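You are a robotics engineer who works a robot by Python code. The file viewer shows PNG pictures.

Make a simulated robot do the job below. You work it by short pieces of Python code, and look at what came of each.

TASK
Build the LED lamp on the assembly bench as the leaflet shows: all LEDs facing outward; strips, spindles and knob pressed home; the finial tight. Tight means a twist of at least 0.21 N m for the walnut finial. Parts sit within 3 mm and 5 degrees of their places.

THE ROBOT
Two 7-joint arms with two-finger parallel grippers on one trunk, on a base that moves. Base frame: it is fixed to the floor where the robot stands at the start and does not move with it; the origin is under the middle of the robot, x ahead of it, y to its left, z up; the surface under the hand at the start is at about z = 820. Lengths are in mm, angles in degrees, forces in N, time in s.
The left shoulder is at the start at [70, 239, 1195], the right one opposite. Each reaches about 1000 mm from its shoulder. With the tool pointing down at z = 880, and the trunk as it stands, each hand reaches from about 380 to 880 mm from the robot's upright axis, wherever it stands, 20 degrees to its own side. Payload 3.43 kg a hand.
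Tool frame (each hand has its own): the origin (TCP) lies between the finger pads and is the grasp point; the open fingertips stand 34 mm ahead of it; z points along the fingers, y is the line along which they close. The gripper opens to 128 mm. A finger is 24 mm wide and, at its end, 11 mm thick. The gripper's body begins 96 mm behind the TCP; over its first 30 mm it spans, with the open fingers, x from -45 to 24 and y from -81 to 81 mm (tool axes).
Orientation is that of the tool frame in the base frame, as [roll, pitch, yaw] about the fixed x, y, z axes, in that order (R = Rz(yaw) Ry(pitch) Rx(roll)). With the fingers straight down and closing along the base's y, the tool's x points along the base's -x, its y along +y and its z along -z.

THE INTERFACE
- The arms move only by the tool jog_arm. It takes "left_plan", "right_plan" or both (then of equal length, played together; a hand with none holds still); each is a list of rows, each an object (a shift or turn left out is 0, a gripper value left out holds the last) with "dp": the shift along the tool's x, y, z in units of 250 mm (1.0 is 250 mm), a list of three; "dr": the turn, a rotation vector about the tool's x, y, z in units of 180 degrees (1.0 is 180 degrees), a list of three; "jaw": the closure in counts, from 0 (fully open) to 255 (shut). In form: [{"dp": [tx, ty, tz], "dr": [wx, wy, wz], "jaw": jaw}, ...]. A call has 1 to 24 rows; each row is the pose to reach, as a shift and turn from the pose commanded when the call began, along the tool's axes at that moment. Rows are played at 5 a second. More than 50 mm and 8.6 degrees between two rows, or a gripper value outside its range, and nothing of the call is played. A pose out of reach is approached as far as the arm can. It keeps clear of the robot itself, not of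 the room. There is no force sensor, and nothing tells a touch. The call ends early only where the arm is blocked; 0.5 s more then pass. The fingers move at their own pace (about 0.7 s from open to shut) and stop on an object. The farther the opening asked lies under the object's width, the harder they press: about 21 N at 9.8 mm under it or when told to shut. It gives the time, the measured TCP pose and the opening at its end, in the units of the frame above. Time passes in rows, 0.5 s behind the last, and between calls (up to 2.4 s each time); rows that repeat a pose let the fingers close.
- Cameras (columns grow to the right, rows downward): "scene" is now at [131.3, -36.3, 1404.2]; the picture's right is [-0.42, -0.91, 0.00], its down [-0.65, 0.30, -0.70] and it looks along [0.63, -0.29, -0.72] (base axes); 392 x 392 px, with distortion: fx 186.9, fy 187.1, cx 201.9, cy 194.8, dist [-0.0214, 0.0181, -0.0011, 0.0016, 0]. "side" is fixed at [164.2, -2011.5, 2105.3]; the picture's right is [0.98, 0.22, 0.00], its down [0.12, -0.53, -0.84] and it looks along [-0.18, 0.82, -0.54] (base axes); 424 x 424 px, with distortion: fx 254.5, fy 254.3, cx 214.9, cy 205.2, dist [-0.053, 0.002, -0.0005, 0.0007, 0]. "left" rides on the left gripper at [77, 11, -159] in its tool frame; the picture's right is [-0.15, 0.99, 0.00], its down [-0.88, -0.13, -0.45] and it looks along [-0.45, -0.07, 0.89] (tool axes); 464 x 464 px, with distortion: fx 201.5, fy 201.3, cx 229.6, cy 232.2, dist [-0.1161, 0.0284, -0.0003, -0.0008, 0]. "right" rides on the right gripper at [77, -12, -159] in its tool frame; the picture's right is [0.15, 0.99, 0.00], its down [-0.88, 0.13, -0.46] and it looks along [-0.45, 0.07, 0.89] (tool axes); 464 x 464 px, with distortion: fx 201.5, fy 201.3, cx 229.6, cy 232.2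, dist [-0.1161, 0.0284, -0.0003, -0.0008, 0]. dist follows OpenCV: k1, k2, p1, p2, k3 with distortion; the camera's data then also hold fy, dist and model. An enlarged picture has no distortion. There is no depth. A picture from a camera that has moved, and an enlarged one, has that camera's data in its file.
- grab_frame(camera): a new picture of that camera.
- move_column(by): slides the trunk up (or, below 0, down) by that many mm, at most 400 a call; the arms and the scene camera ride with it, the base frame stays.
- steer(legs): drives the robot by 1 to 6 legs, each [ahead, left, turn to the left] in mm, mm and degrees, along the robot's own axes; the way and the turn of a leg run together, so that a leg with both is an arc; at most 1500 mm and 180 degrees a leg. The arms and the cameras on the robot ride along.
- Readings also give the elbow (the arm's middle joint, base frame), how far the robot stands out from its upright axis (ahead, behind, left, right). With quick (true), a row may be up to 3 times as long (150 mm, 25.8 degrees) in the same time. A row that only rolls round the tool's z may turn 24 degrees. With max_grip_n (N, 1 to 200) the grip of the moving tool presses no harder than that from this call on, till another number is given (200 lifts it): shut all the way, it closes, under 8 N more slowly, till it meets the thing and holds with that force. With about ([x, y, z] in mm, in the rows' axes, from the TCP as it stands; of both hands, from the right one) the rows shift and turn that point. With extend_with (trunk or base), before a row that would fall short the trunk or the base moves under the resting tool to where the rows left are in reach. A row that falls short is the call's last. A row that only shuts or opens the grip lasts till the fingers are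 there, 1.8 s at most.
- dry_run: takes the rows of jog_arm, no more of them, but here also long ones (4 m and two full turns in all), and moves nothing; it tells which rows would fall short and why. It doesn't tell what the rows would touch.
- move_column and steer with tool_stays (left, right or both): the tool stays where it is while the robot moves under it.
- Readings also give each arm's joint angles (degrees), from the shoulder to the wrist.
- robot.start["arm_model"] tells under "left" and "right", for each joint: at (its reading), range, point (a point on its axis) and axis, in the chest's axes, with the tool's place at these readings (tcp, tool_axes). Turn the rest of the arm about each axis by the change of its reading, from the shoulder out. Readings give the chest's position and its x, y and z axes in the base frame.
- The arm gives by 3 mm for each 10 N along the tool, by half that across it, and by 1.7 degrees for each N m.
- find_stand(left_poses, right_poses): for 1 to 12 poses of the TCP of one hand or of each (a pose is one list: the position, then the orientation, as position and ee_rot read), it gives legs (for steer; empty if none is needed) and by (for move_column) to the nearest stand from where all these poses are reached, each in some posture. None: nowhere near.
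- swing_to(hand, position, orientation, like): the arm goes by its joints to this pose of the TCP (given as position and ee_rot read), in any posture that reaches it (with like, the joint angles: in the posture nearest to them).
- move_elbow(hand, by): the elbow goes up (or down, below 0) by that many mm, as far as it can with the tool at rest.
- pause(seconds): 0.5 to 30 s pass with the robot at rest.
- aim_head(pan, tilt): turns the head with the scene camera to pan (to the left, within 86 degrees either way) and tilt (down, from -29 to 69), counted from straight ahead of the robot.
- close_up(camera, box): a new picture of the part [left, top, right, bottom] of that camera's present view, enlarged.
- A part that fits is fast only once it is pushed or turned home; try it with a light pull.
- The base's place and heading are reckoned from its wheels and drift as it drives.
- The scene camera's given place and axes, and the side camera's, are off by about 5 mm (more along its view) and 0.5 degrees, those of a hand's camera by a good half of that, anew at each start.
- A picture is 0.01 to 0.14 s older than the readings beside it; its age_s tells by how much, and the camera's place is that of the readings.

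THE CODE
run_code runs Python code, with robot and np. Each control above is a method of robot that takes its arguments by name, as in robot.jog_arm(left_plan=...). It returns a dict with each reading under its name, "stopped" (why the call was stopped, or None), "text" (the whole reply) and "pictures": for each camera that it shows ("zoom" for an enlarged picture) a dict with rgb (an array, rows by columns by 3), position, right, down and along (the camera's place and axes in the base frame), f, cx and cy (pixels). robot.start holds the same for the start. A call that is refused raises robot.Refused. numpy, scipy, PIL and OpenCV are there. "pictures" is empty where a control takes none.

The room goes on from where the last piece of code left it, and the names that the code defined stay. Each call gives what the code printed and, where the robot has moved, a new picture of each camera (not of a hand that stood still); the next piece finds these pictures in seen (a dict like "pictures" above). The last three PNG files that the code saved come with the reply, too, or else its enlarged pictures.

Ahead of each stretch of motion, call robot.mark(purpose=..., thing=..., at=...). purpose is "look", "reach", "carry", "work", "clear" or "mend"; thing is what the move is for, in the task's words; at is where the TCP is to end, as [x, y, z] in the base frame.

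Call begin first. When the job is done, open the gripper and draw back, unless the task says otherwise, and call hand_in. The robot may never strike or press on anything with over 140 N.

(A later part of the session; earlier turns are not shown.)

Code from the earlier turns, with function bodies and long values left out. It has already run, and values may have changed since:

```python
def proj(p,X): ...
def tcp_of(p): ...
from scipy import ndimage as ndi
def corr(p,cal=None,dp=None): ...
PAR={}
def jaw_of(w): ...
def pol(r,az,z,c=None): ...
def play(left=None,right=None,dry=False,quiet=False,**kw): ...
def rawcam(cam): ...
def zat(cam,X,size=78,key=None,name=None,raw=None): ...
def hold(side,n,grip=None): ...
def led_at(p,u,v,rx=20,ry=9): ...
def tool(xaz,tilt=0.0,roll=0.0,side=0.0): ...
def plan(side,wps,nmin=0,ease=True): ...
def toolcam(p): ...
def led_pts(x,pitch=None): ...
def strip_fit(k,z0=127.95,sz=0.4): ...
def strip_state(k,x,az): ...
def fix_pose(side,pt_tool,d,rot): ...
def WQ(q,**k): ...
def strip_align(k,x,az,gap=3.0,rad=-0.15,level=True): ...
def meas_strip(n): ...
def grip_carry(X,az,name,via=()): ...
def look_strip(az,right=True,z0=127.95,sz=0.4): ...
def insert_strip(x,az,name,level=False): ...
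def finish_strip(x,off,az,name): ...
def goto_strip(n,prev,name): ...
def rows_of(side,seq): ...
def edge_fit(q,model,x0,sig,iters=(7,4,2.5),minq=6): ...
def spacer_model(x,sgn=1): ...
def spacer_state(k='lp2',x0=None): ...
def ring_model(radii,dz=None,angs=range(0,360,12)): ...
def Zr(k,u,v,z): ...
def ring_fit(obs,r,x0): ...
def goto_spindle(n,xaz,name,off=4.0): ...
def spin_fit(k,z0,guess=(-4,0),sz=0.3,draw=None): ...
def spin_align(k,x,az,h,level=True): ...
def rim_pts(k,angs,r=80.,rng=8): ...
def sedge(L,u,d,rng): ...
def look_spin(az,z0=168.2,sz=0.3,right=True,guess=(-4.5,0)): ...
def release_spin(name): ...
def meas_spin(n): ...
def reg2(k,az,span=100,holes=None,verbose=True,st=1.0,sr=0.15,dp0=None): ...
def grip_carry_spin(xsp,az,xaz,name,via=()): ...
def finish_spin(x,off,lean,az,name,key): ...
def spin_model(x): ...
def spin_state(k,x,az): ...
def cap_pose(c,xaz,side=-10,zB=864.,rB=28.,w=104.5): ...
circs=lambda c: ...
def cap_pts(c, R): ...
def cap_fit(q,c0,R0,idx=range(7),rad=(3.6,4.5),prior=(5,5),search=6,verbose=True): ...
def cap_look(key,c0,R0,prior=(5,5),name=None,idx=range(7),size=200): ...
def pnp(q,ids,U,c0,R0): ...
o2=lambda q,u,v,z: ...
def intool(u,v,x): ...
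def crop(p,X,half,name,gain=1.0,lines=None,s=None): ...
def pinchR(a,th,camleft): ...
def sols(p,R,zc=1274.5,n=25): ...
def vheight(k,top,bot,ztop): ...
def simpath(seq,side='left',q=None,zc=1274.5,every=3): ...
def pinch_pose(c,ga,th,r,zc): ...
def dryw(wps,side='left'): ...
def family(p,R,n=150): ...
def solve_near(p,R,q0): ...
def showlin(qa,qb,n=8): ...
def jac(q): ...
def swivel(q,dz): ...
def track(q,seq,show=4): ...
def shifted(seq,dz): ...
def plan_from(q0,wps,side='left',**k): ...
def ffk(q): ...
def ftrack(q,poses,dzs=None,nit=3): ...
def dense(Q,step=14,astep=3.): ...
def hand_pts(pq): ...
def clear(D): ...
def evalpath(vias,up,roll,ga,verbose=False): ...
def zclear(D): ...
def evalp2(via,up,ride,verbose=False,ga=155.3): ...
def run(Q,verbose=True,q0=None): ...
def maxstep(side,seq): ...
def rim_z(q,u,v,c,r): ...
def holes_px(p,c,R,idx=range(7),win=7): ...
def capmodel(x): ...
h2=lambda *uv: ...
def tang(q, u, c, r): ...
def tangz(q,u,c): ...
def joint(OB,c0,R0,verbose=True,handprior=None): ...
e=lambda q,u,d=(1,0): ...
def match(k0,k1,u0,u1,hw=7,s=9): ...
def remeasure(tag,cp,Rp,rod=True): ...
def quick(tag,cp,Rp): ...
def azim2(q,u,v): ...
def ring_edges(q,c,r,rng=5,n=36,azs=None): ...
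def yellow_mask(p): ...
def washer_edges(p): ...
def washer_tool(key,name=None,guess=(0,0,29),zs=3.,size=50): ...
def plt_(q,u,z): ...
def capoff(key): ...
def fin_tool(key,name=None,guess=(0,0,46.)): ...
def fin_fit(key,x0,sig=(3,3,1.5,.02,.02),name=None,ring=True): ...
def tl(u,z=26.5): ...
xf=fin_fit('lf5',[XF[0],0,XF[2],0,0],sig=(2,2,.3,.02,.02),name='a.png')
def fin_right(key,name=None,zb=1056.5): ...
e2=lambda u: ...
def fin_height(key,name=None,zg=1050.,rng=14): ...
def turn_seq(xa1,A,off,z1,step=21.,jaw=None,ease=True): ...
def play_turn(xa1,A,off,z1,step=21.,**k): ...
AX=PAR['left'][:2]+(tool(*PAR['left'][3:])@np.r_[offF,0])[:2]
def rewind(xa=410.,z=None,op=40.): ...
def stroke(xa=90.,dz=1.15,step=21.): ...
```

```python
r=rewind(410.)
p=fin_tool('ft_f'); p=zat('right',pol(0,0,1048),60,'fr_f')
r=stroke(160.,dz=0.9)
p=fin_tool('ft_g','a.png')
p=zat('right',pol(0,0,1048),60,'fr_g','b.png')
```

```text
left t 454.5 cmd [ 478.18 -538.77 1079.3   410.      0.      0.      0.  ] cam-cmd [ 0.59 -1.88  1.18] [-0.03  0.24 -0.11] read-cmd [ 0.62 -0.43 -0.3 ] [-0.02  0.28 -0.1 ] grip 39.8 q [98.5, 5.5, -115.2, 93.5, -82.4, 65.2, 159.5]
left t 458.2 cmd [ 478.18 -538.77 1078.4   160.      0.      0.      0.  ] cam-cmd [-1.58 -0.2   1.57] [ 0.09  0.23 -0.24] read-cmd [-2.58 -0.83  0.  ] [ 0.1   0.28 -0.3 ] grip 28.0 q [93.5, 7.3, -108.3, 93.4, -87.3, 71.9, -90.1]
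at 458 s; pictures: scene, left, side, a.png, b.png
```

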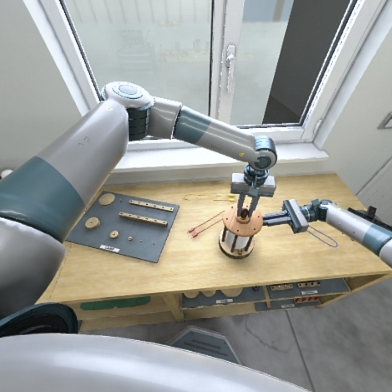

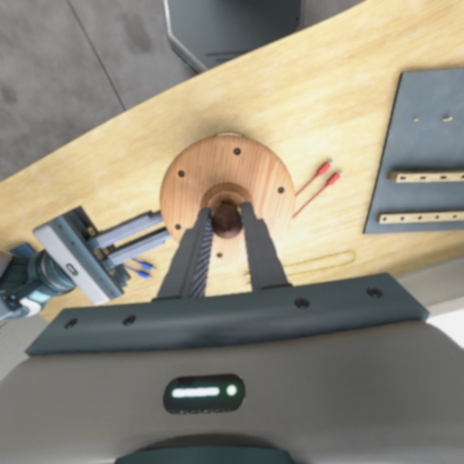

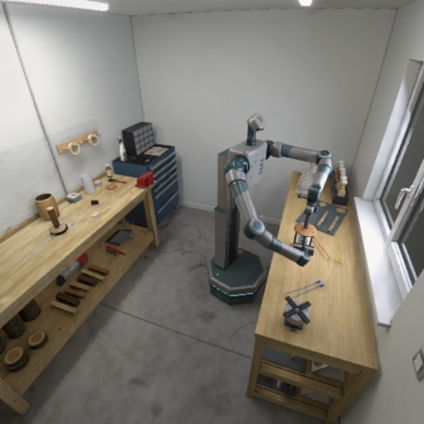

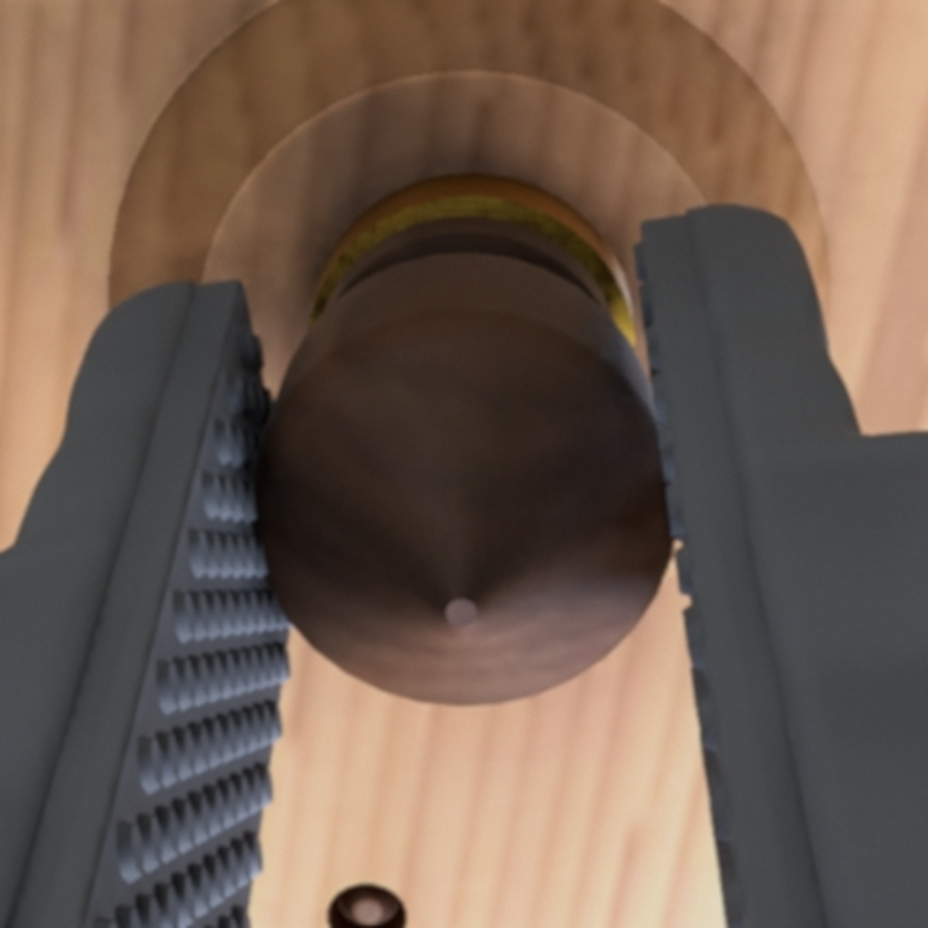

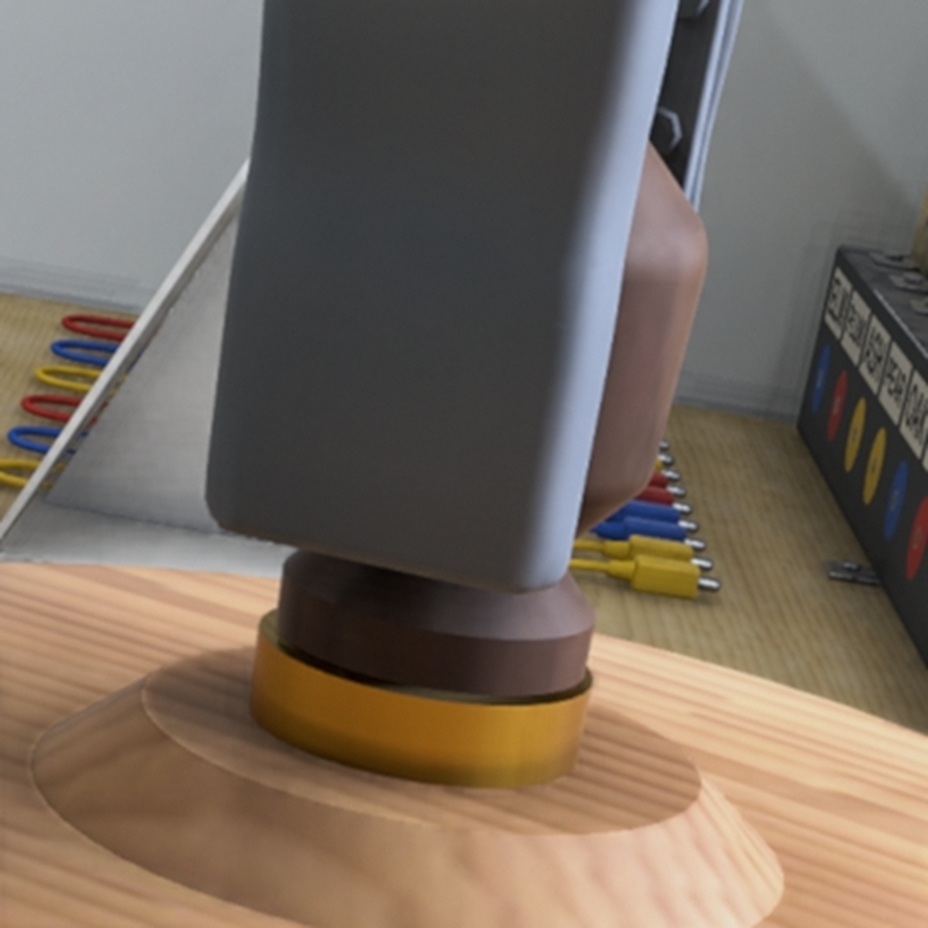

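```python
from PIL import Image
def avgzoom(cam,box,n=5):
    ps=[robot.close_up(camera=cam,box=box)['pictures']['zoom'] for i in range(n)]
    p=dict(ps[0]); p['rgb']=np.mean([q['rgb'].astype(float) for q in ps],0); return p
raw=rawcam('right'); u,v=proj(corr(raw),pol(0,0,1048))[0]; BOXR=[int(round(u-30)),int(round(v-30)),int(round(u-30))+60,int(round(v-30))+60]
raw=rawcam('left'); t,R=tcp_of(raw); u,v=proj(corr(raw),t+R@np.array([0,0,22.]))[0]; BOXL=[int(round(u-35)),int(round(v-35)),int(round(u-35))+70,int(round(v-35))+70]
print(BOXR,BOXL)
SN={}
def snap(k):
    SN[k]=(avgzoom('left',BOXL),avgzoom('right',BOXR))
    out=[]
    for p in SN[k]:
        g=np.log(p['rgb'].sum(2)+10); hp=ndi.gaussian_filter(g,1.5)-ndi.gaussian_filter(g,14)
        out.append(np.clip(128+hp*2200,0,255))
    Image.fromarray(np.hstack(out).astype(np.uint8)).save('hp_'+k+'.png')
snap('g')
```

```text
[210, 110, 270, 170] [192, 186, 262, 256]
at 458 s; pictures: hp_g.png
```

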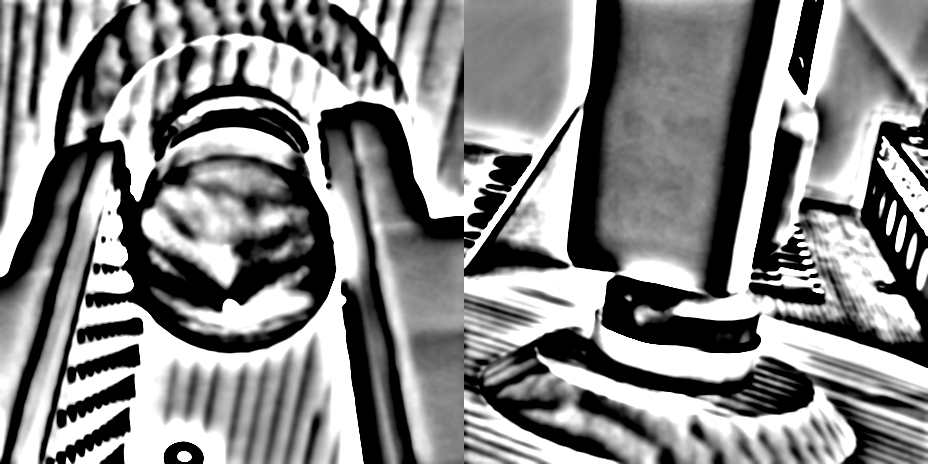

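```python
z=PAR['left'][2]-0.2
robot.mark(purpose="work",thing="walnut finial",at=[float(AX[0]),float(AX[1]),float(z)])
r=play_turn(90.,AX,np.zeros(2),z,step=7.)
snap('h')
p=fin_tool('ft_h','a.png')
p=zat('right',pol(0,0,1048),60,'fr_h','b.png')
print(r['right_position'],r['right_ee_rot'],r['right_grip_width'])
```

```text
left t 460.8 cmd [ 478.18 -538.77 1078.2    90.      0.      0.      0.  ] cam-cmd [-1.31 -0.75  1.  ] [0.11 0.24 0.1 ] read-cmd [-0.68 -0.73 -0.4 ] [ 0.1  0.1 -0.1] grip 28.0 q [92.3, 7.6, -106.8, 93.3, -88.6, 73.4, -159.7]
[464.8, -628.6, 991.7] [179.3, -80.3, 82.6] 11.2
at 461 s; pictures: scene, left, side, hp_h.png, a.png, b.png
```

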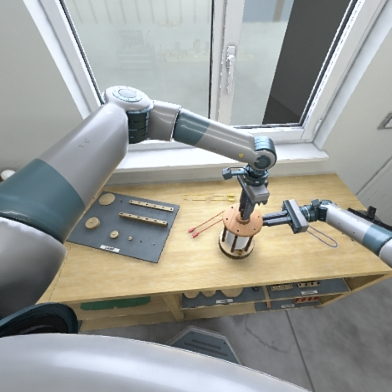

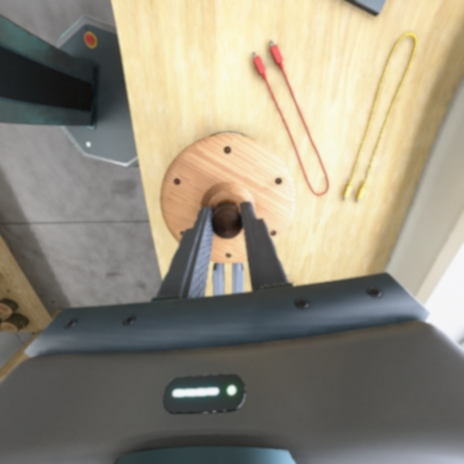

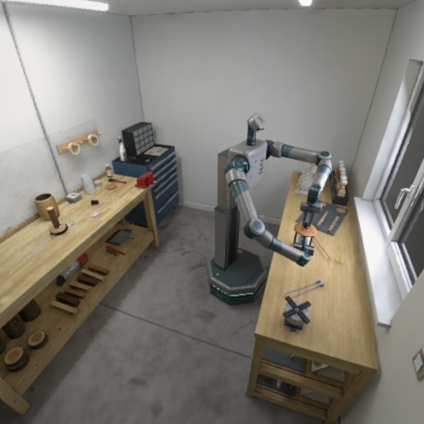

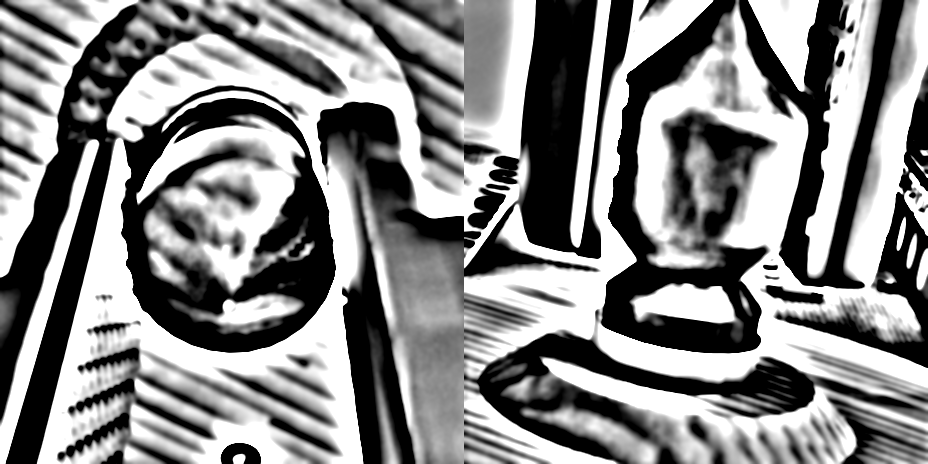

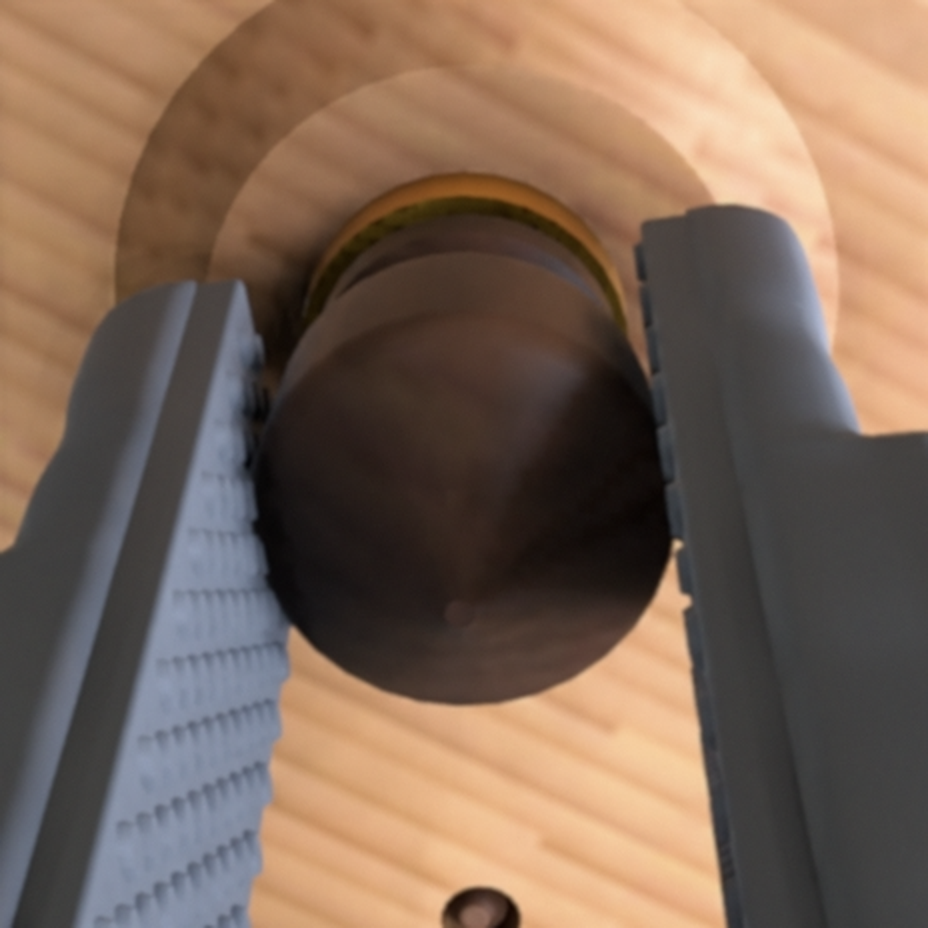

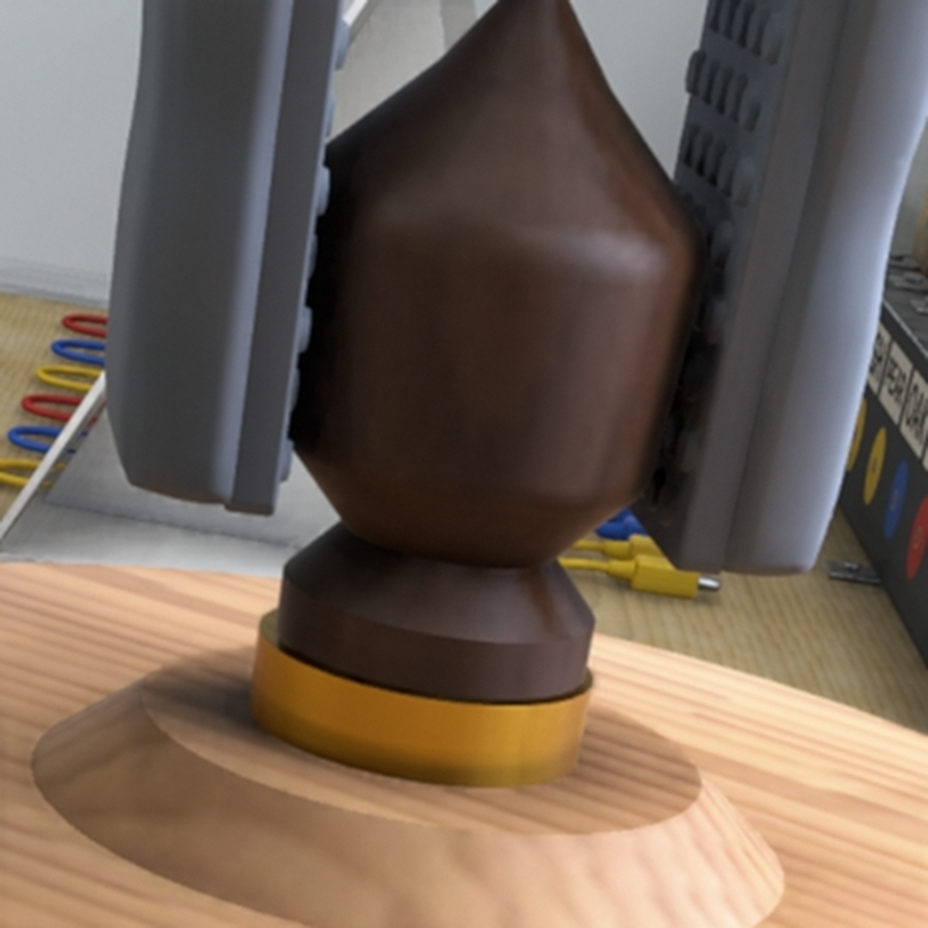

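```python
print(xf)
def show_enh(keys,name):
    rows=[]
    for k in keys:
        out=[]
        for p,sl in zip(SN[k],((slice(100,370),slice(110,350)),(slice(90,360),slice(130,370)))):
            g=np.log(p['rgb'].sum(2)+10); hp=(ndi.gaussian_filter(g,1.0)-ndi.gaussian_filter(g,6))[sl]
            out.append(np.clip(128+hp*2500,0,255))
        rows.append(np.hstack(out))
    im=Image.fromarray(np.vstack(rows).astype(np.uint8)); im.resize((im.width*2,im.height*2),Image.BICUBIC).save(name)
show_enh(['g','h'],'a.png')
```

```text
[-0.82  0.14 43.96  0.   -0.01]
at 461 s; pictures: a.png
```

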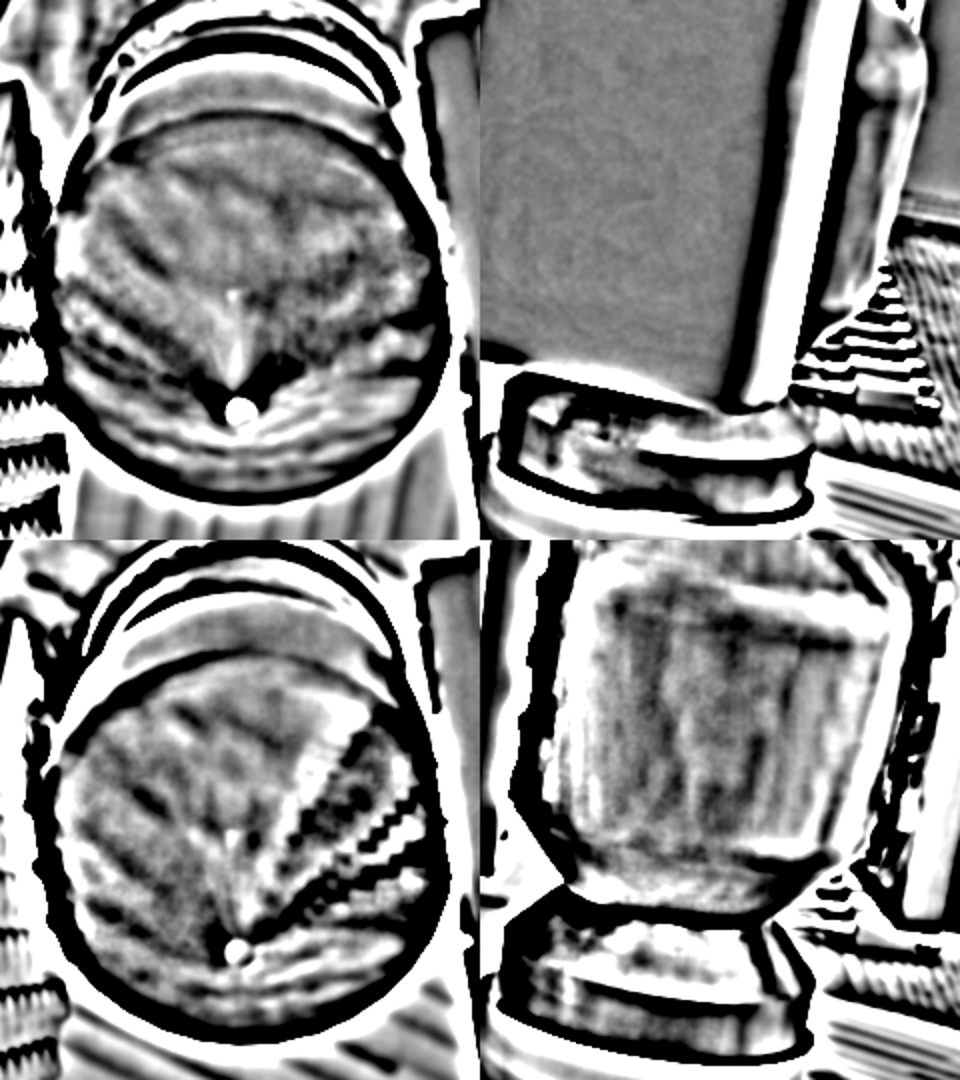

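```python
r=rewind(200.)
snap('i')
r=stroke(90.,dz=0.2,step=7.)
snap('j')
p=zat('right',pol(0,0,1048),60,'fr_j','b.png')
show_enh(['h','i','j'],'a.png')
print(r['right_position'],r['right_ee_rot'],r['right_grip_width'])
```

```text
left t 463.2 cmd [ 478.18 -538.77 1078.2   200.      0.      0.      0.  ] cam-cmd [1.25 0.21 1.09] [-0.16  0.13  0.09] read-cmd [ 0.92 -0.13 -0.1 ] [ 0.03  0.22 -0.  ] grip 39.6 q [94.4, 7.2, -109.6, 93.5, -86.7, 70.5, -49.8]
left t 467.7 cmd [ 478.18 -538.77 1078.     90.      0.      0.      0.  ] cam-cmd [-0.71 -2.39  1.37] [-0.3   0.32  0.19] read-cmd [-0.68 -3.03 -0.5 ] [-0.3  0.1 -0.1] grip 27.8 q [92.3, 7.7, -106.9, 93.5, -88.8, 72.9, -159.6]
[464.9, -628.6, 991.7] [179.6, -80.5, 82.4] 11.2
at 468 s; pictures: scene, side, hp_j.png, b.png, a.png
```

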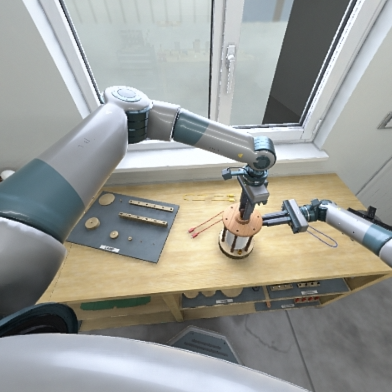

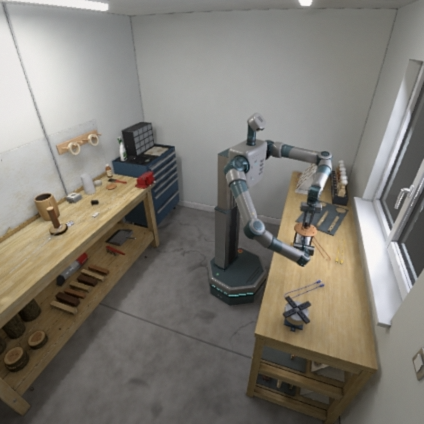

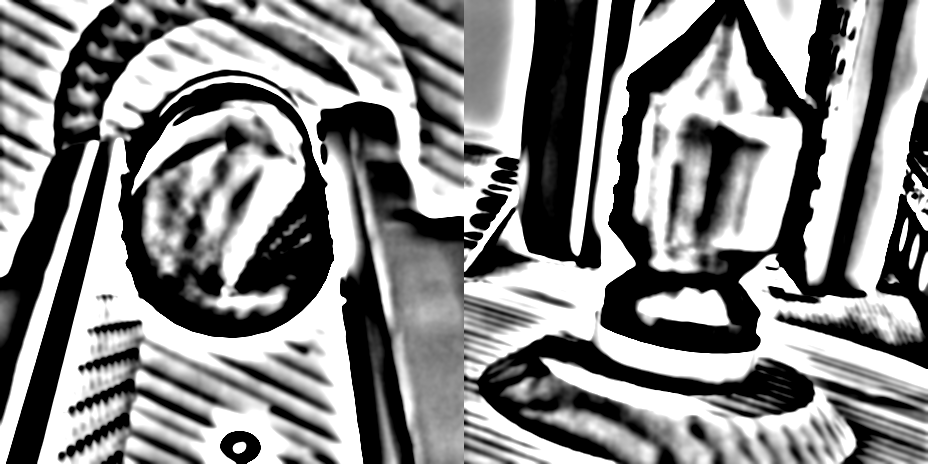

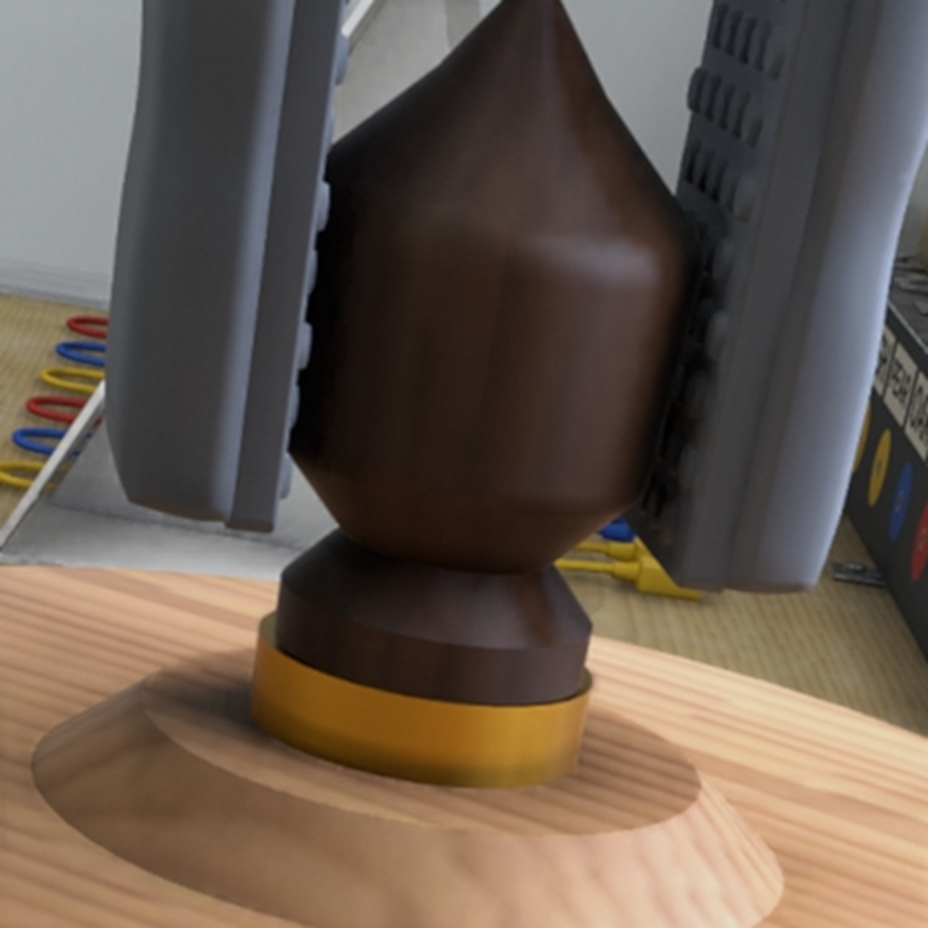

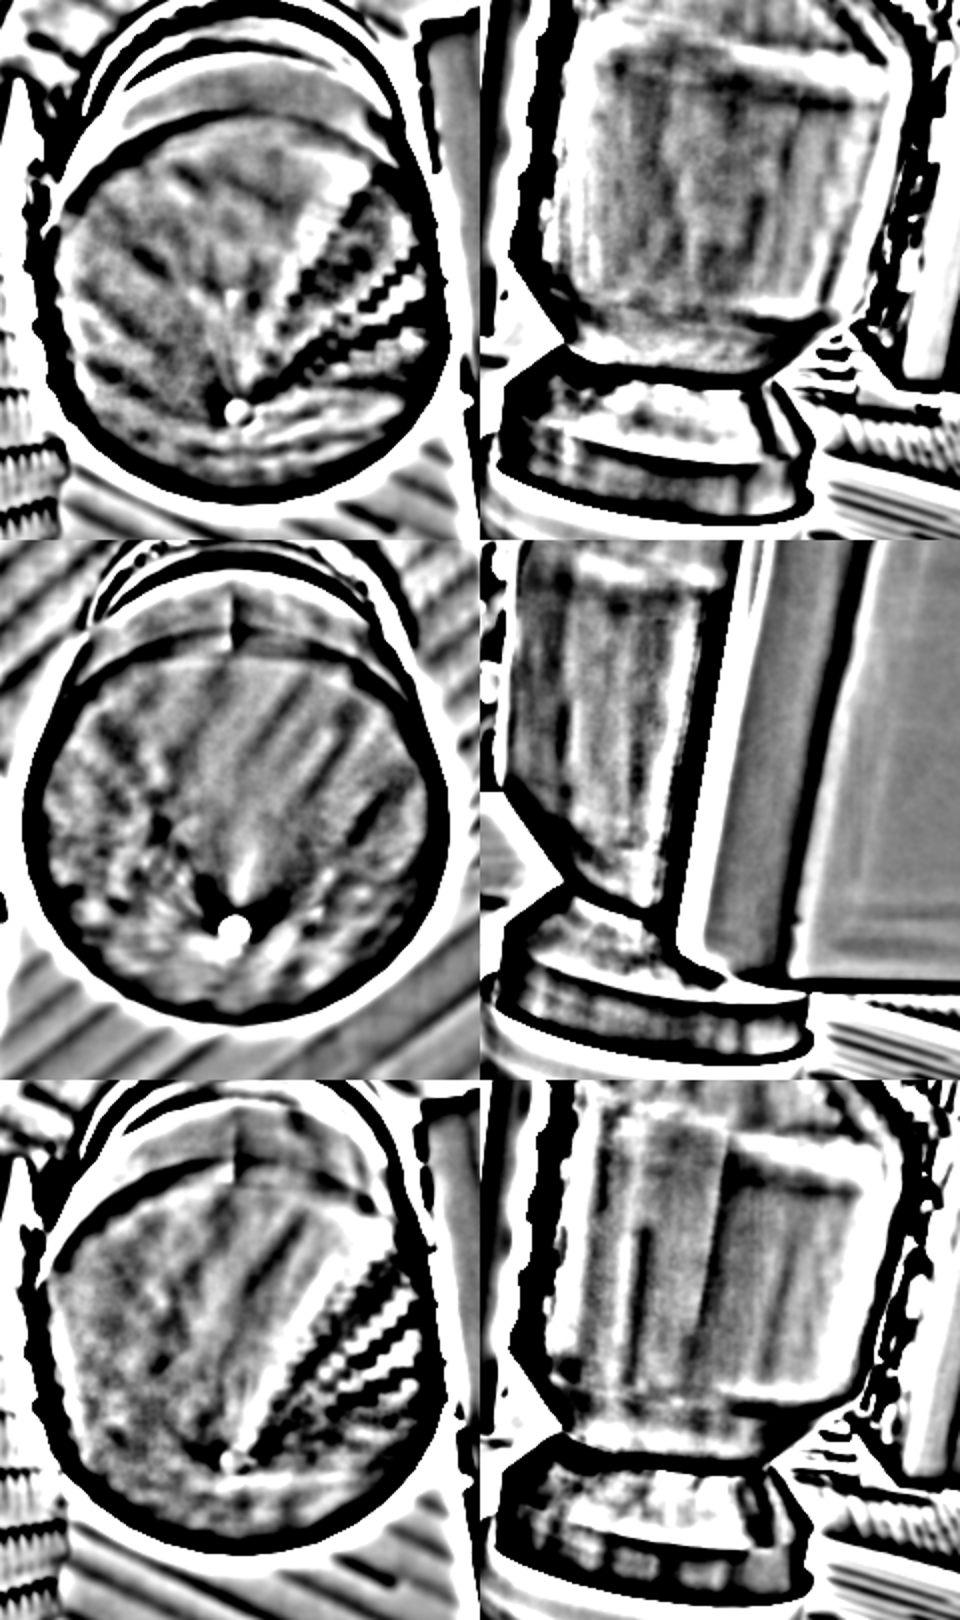

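```python
def crop(p,box,s=4):
    im=Image.fromarray(np.clip(255*(np.clip(p['rgb'],0,255)/255.)**0.65,0,255).astype(np.uint8)).crop(box); return im.resize((im.width*s,im.height*s),Image.BICUBIC)
ims=[crop(SN[k][1],(110,290,320,375),5) for k in 'ghj']
o=Image.new('RGB',(ims[0].width,sum(i.height for i in ims)))
for i,im in enumerate(ims): o.paste(im,(0,i*im.height))
o.save('a.png')
p=fin_tool('ft_j'); xj=fin_fit('ft_j',[0.8,0,41,0,0],name='b.png')
```

```text
finial base in tool [ 0.25 -0.04 43.15] lean deg [ 2.81 -0.15] (0.15, 0.9) tip px [453. 569.]
at 468 s; pictures: a.png, b.png
```

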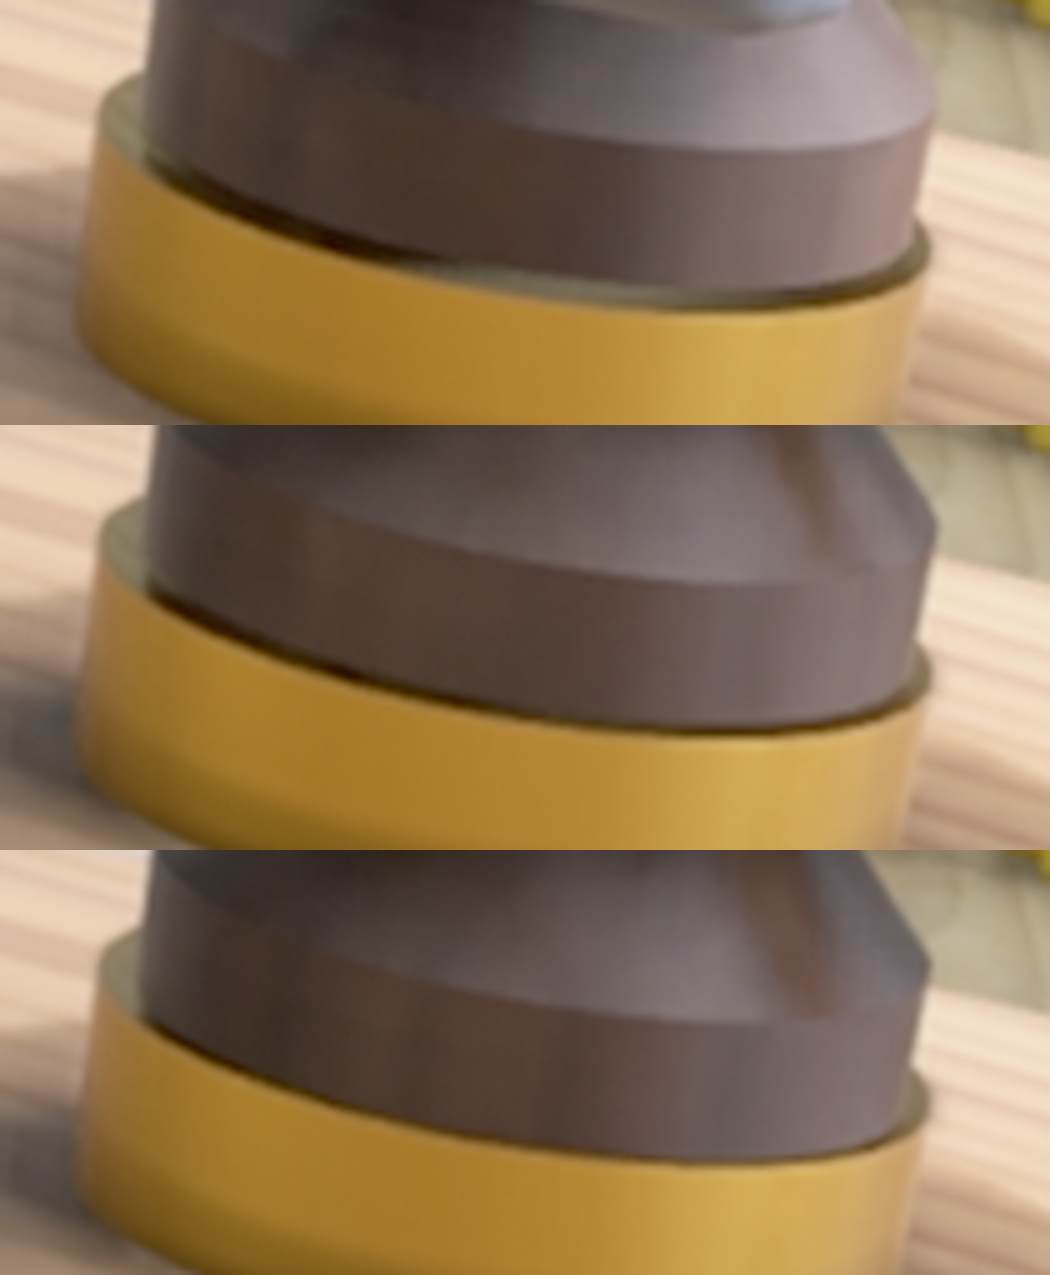

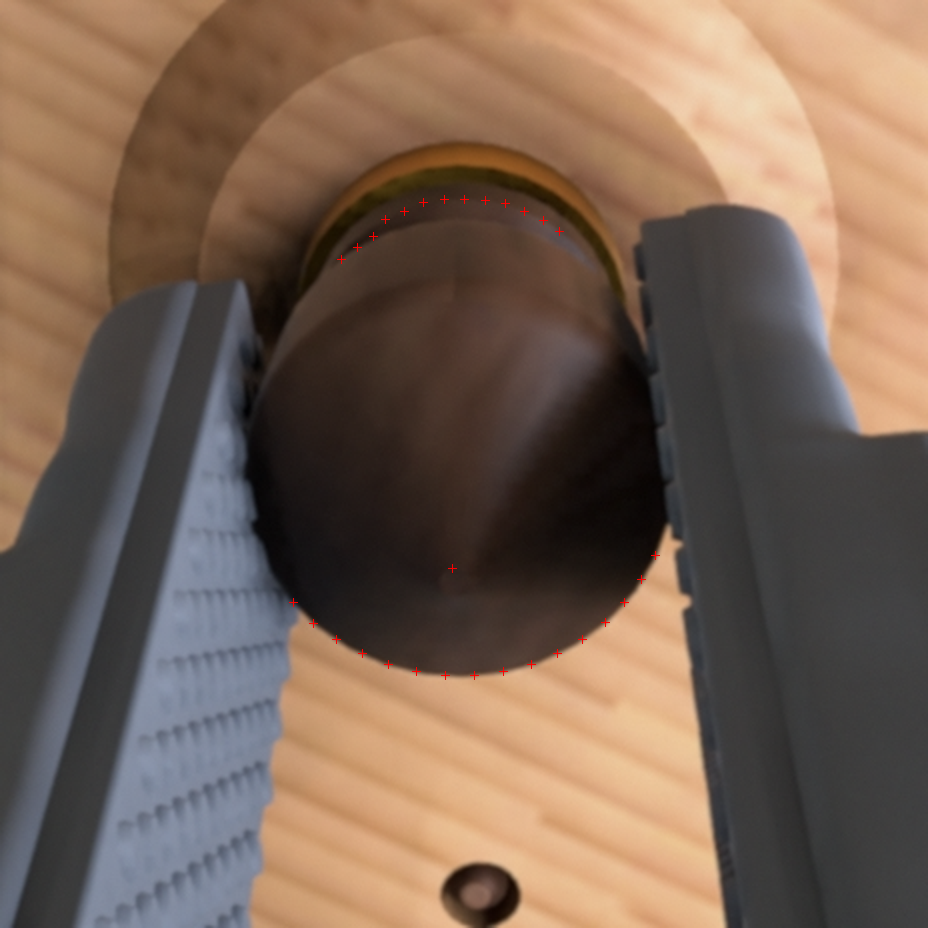

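```python
r=rewind(270.)
snap('k')
p=fin_tool('ft_k'); xk=fin_fit('ft_k',[0.3,0,42,0,0],sig=(3,3,1.0,.003,.003),name='b.png')
```

```text
left t 470.7 cmd [ 478.18 -538.77 1078.    270.      0.      0.      0.  ] cam-cmd [ 0.87 -0.54  1.73] [0.03 0.01 0.09] read-cmd [-0.28 -0.93  0.6 ] [-0.1  0.1  0.1] grip 39.7 q [95.0, 6.9, -110.5, 93.6, -86.3, 69.7, 20.4]
finial base in tool [ 2.12  0.87 41.77] lean deg [-1.59 -0.85] (0.29, 0.83) tip px [462. 599.]
at 471 s; pictures: scene, left, side, hp_k.png, b.png
```

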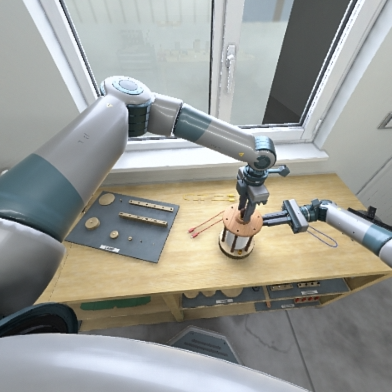

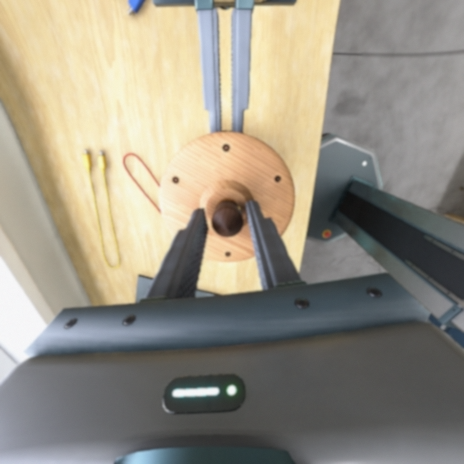

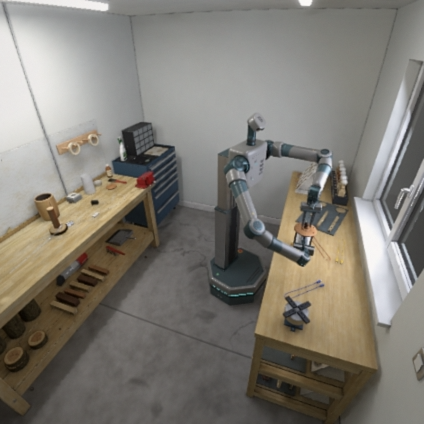

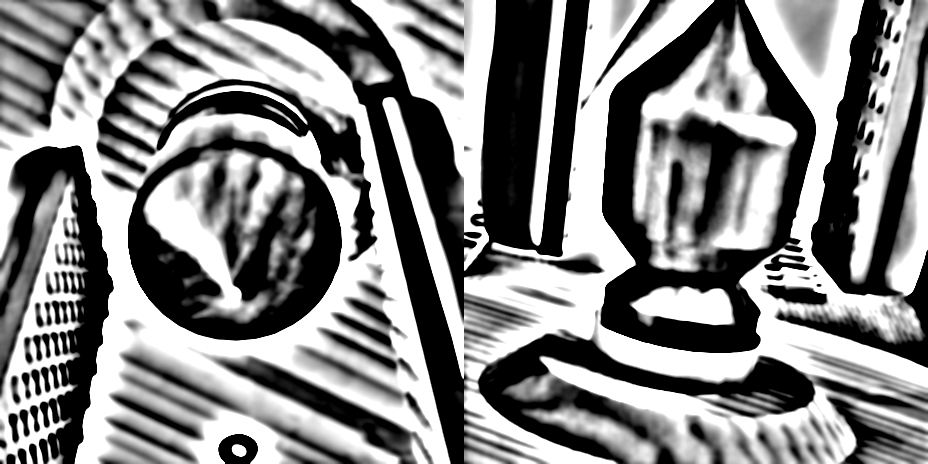

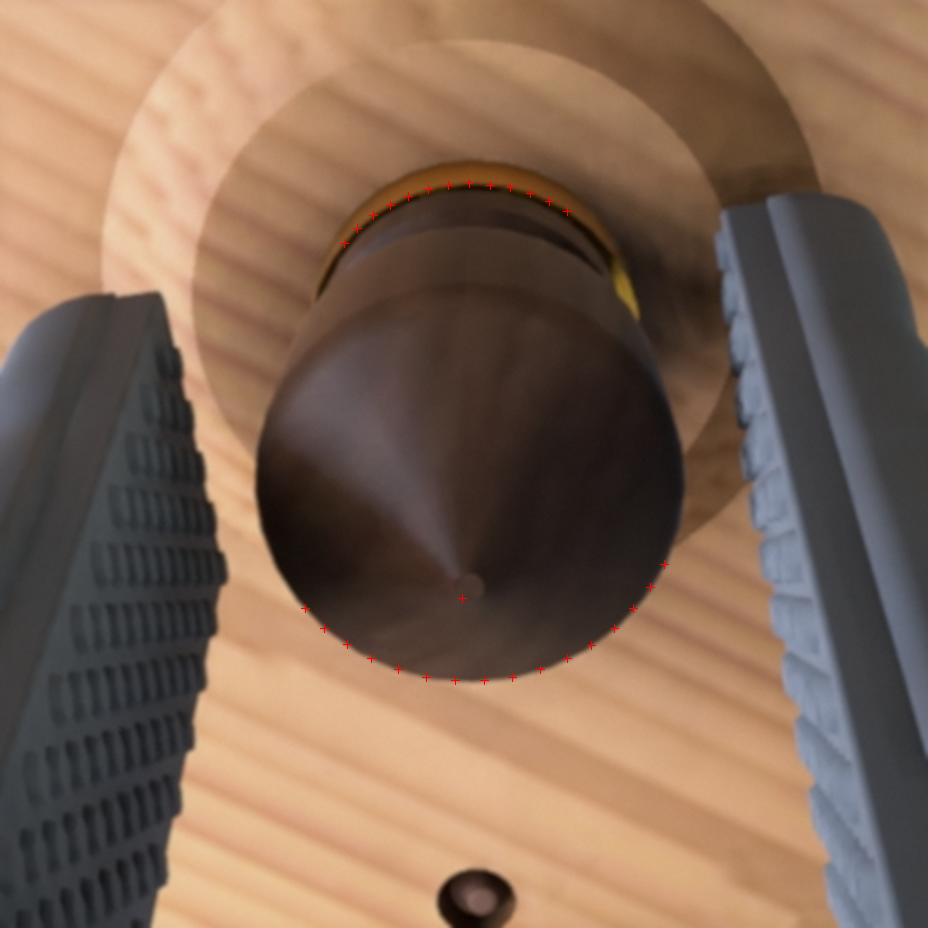

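```python
q0=PAR['left'].copy(); offG=np.array([1.2,0.]); AX2=q0[:2]+(tool(*q0[3:])@np.array([1.2,0.6,0]))[:2]; print(AX2)
z=q0[2]-0.2
robot.mark(purpose="work",thing="walnut finial",at=[float(AX2[0]),float(AX2[1]),float(z)])
seq=hold('left',1,0)+turn_seq(180.,AX2,offG,z,7.,jaw=255.)
r=play(left=seq)
snap('l')
show_enh(['k','l'],'a.png')
def joint_strip(keys,name):
    ims=[crop(SN[k][1],(110,290,320,375),5) for k in keys]
    o=Image.new('RGB',(ims[0].width,sum(i.height for i in ims)))
    for i,im in enumerate(ims): o.paste(im,(0,i*im.height))
    o.save(name)
joint_strip('jkl','b.png')
print(r['right_position'],r['right_ee_rot'],r['right_grip_width'])
```

```text
[ 477.58 -539.97]
left t 474.4 cmd [ 478.78 -539.97 1077.8   180.      0.      0.      0.  ] cam-cmd [ 1.3  -0.56  1.93] [ 0.04 -0.03  0.56] read-cmd [ 0.72 -0.93  1.1 ] [0.3 0.  0.7] grip 27.6 q [93.3, 7.3, -108.0, 93.0, -87.7, 72.4, -69.4]
[465.0, -628.6, 991.8] [179.4, -80.2, 82.6] 11.2
at 474 s; pictures: scene, left, side, hp_l.png, a.png, b.png
```

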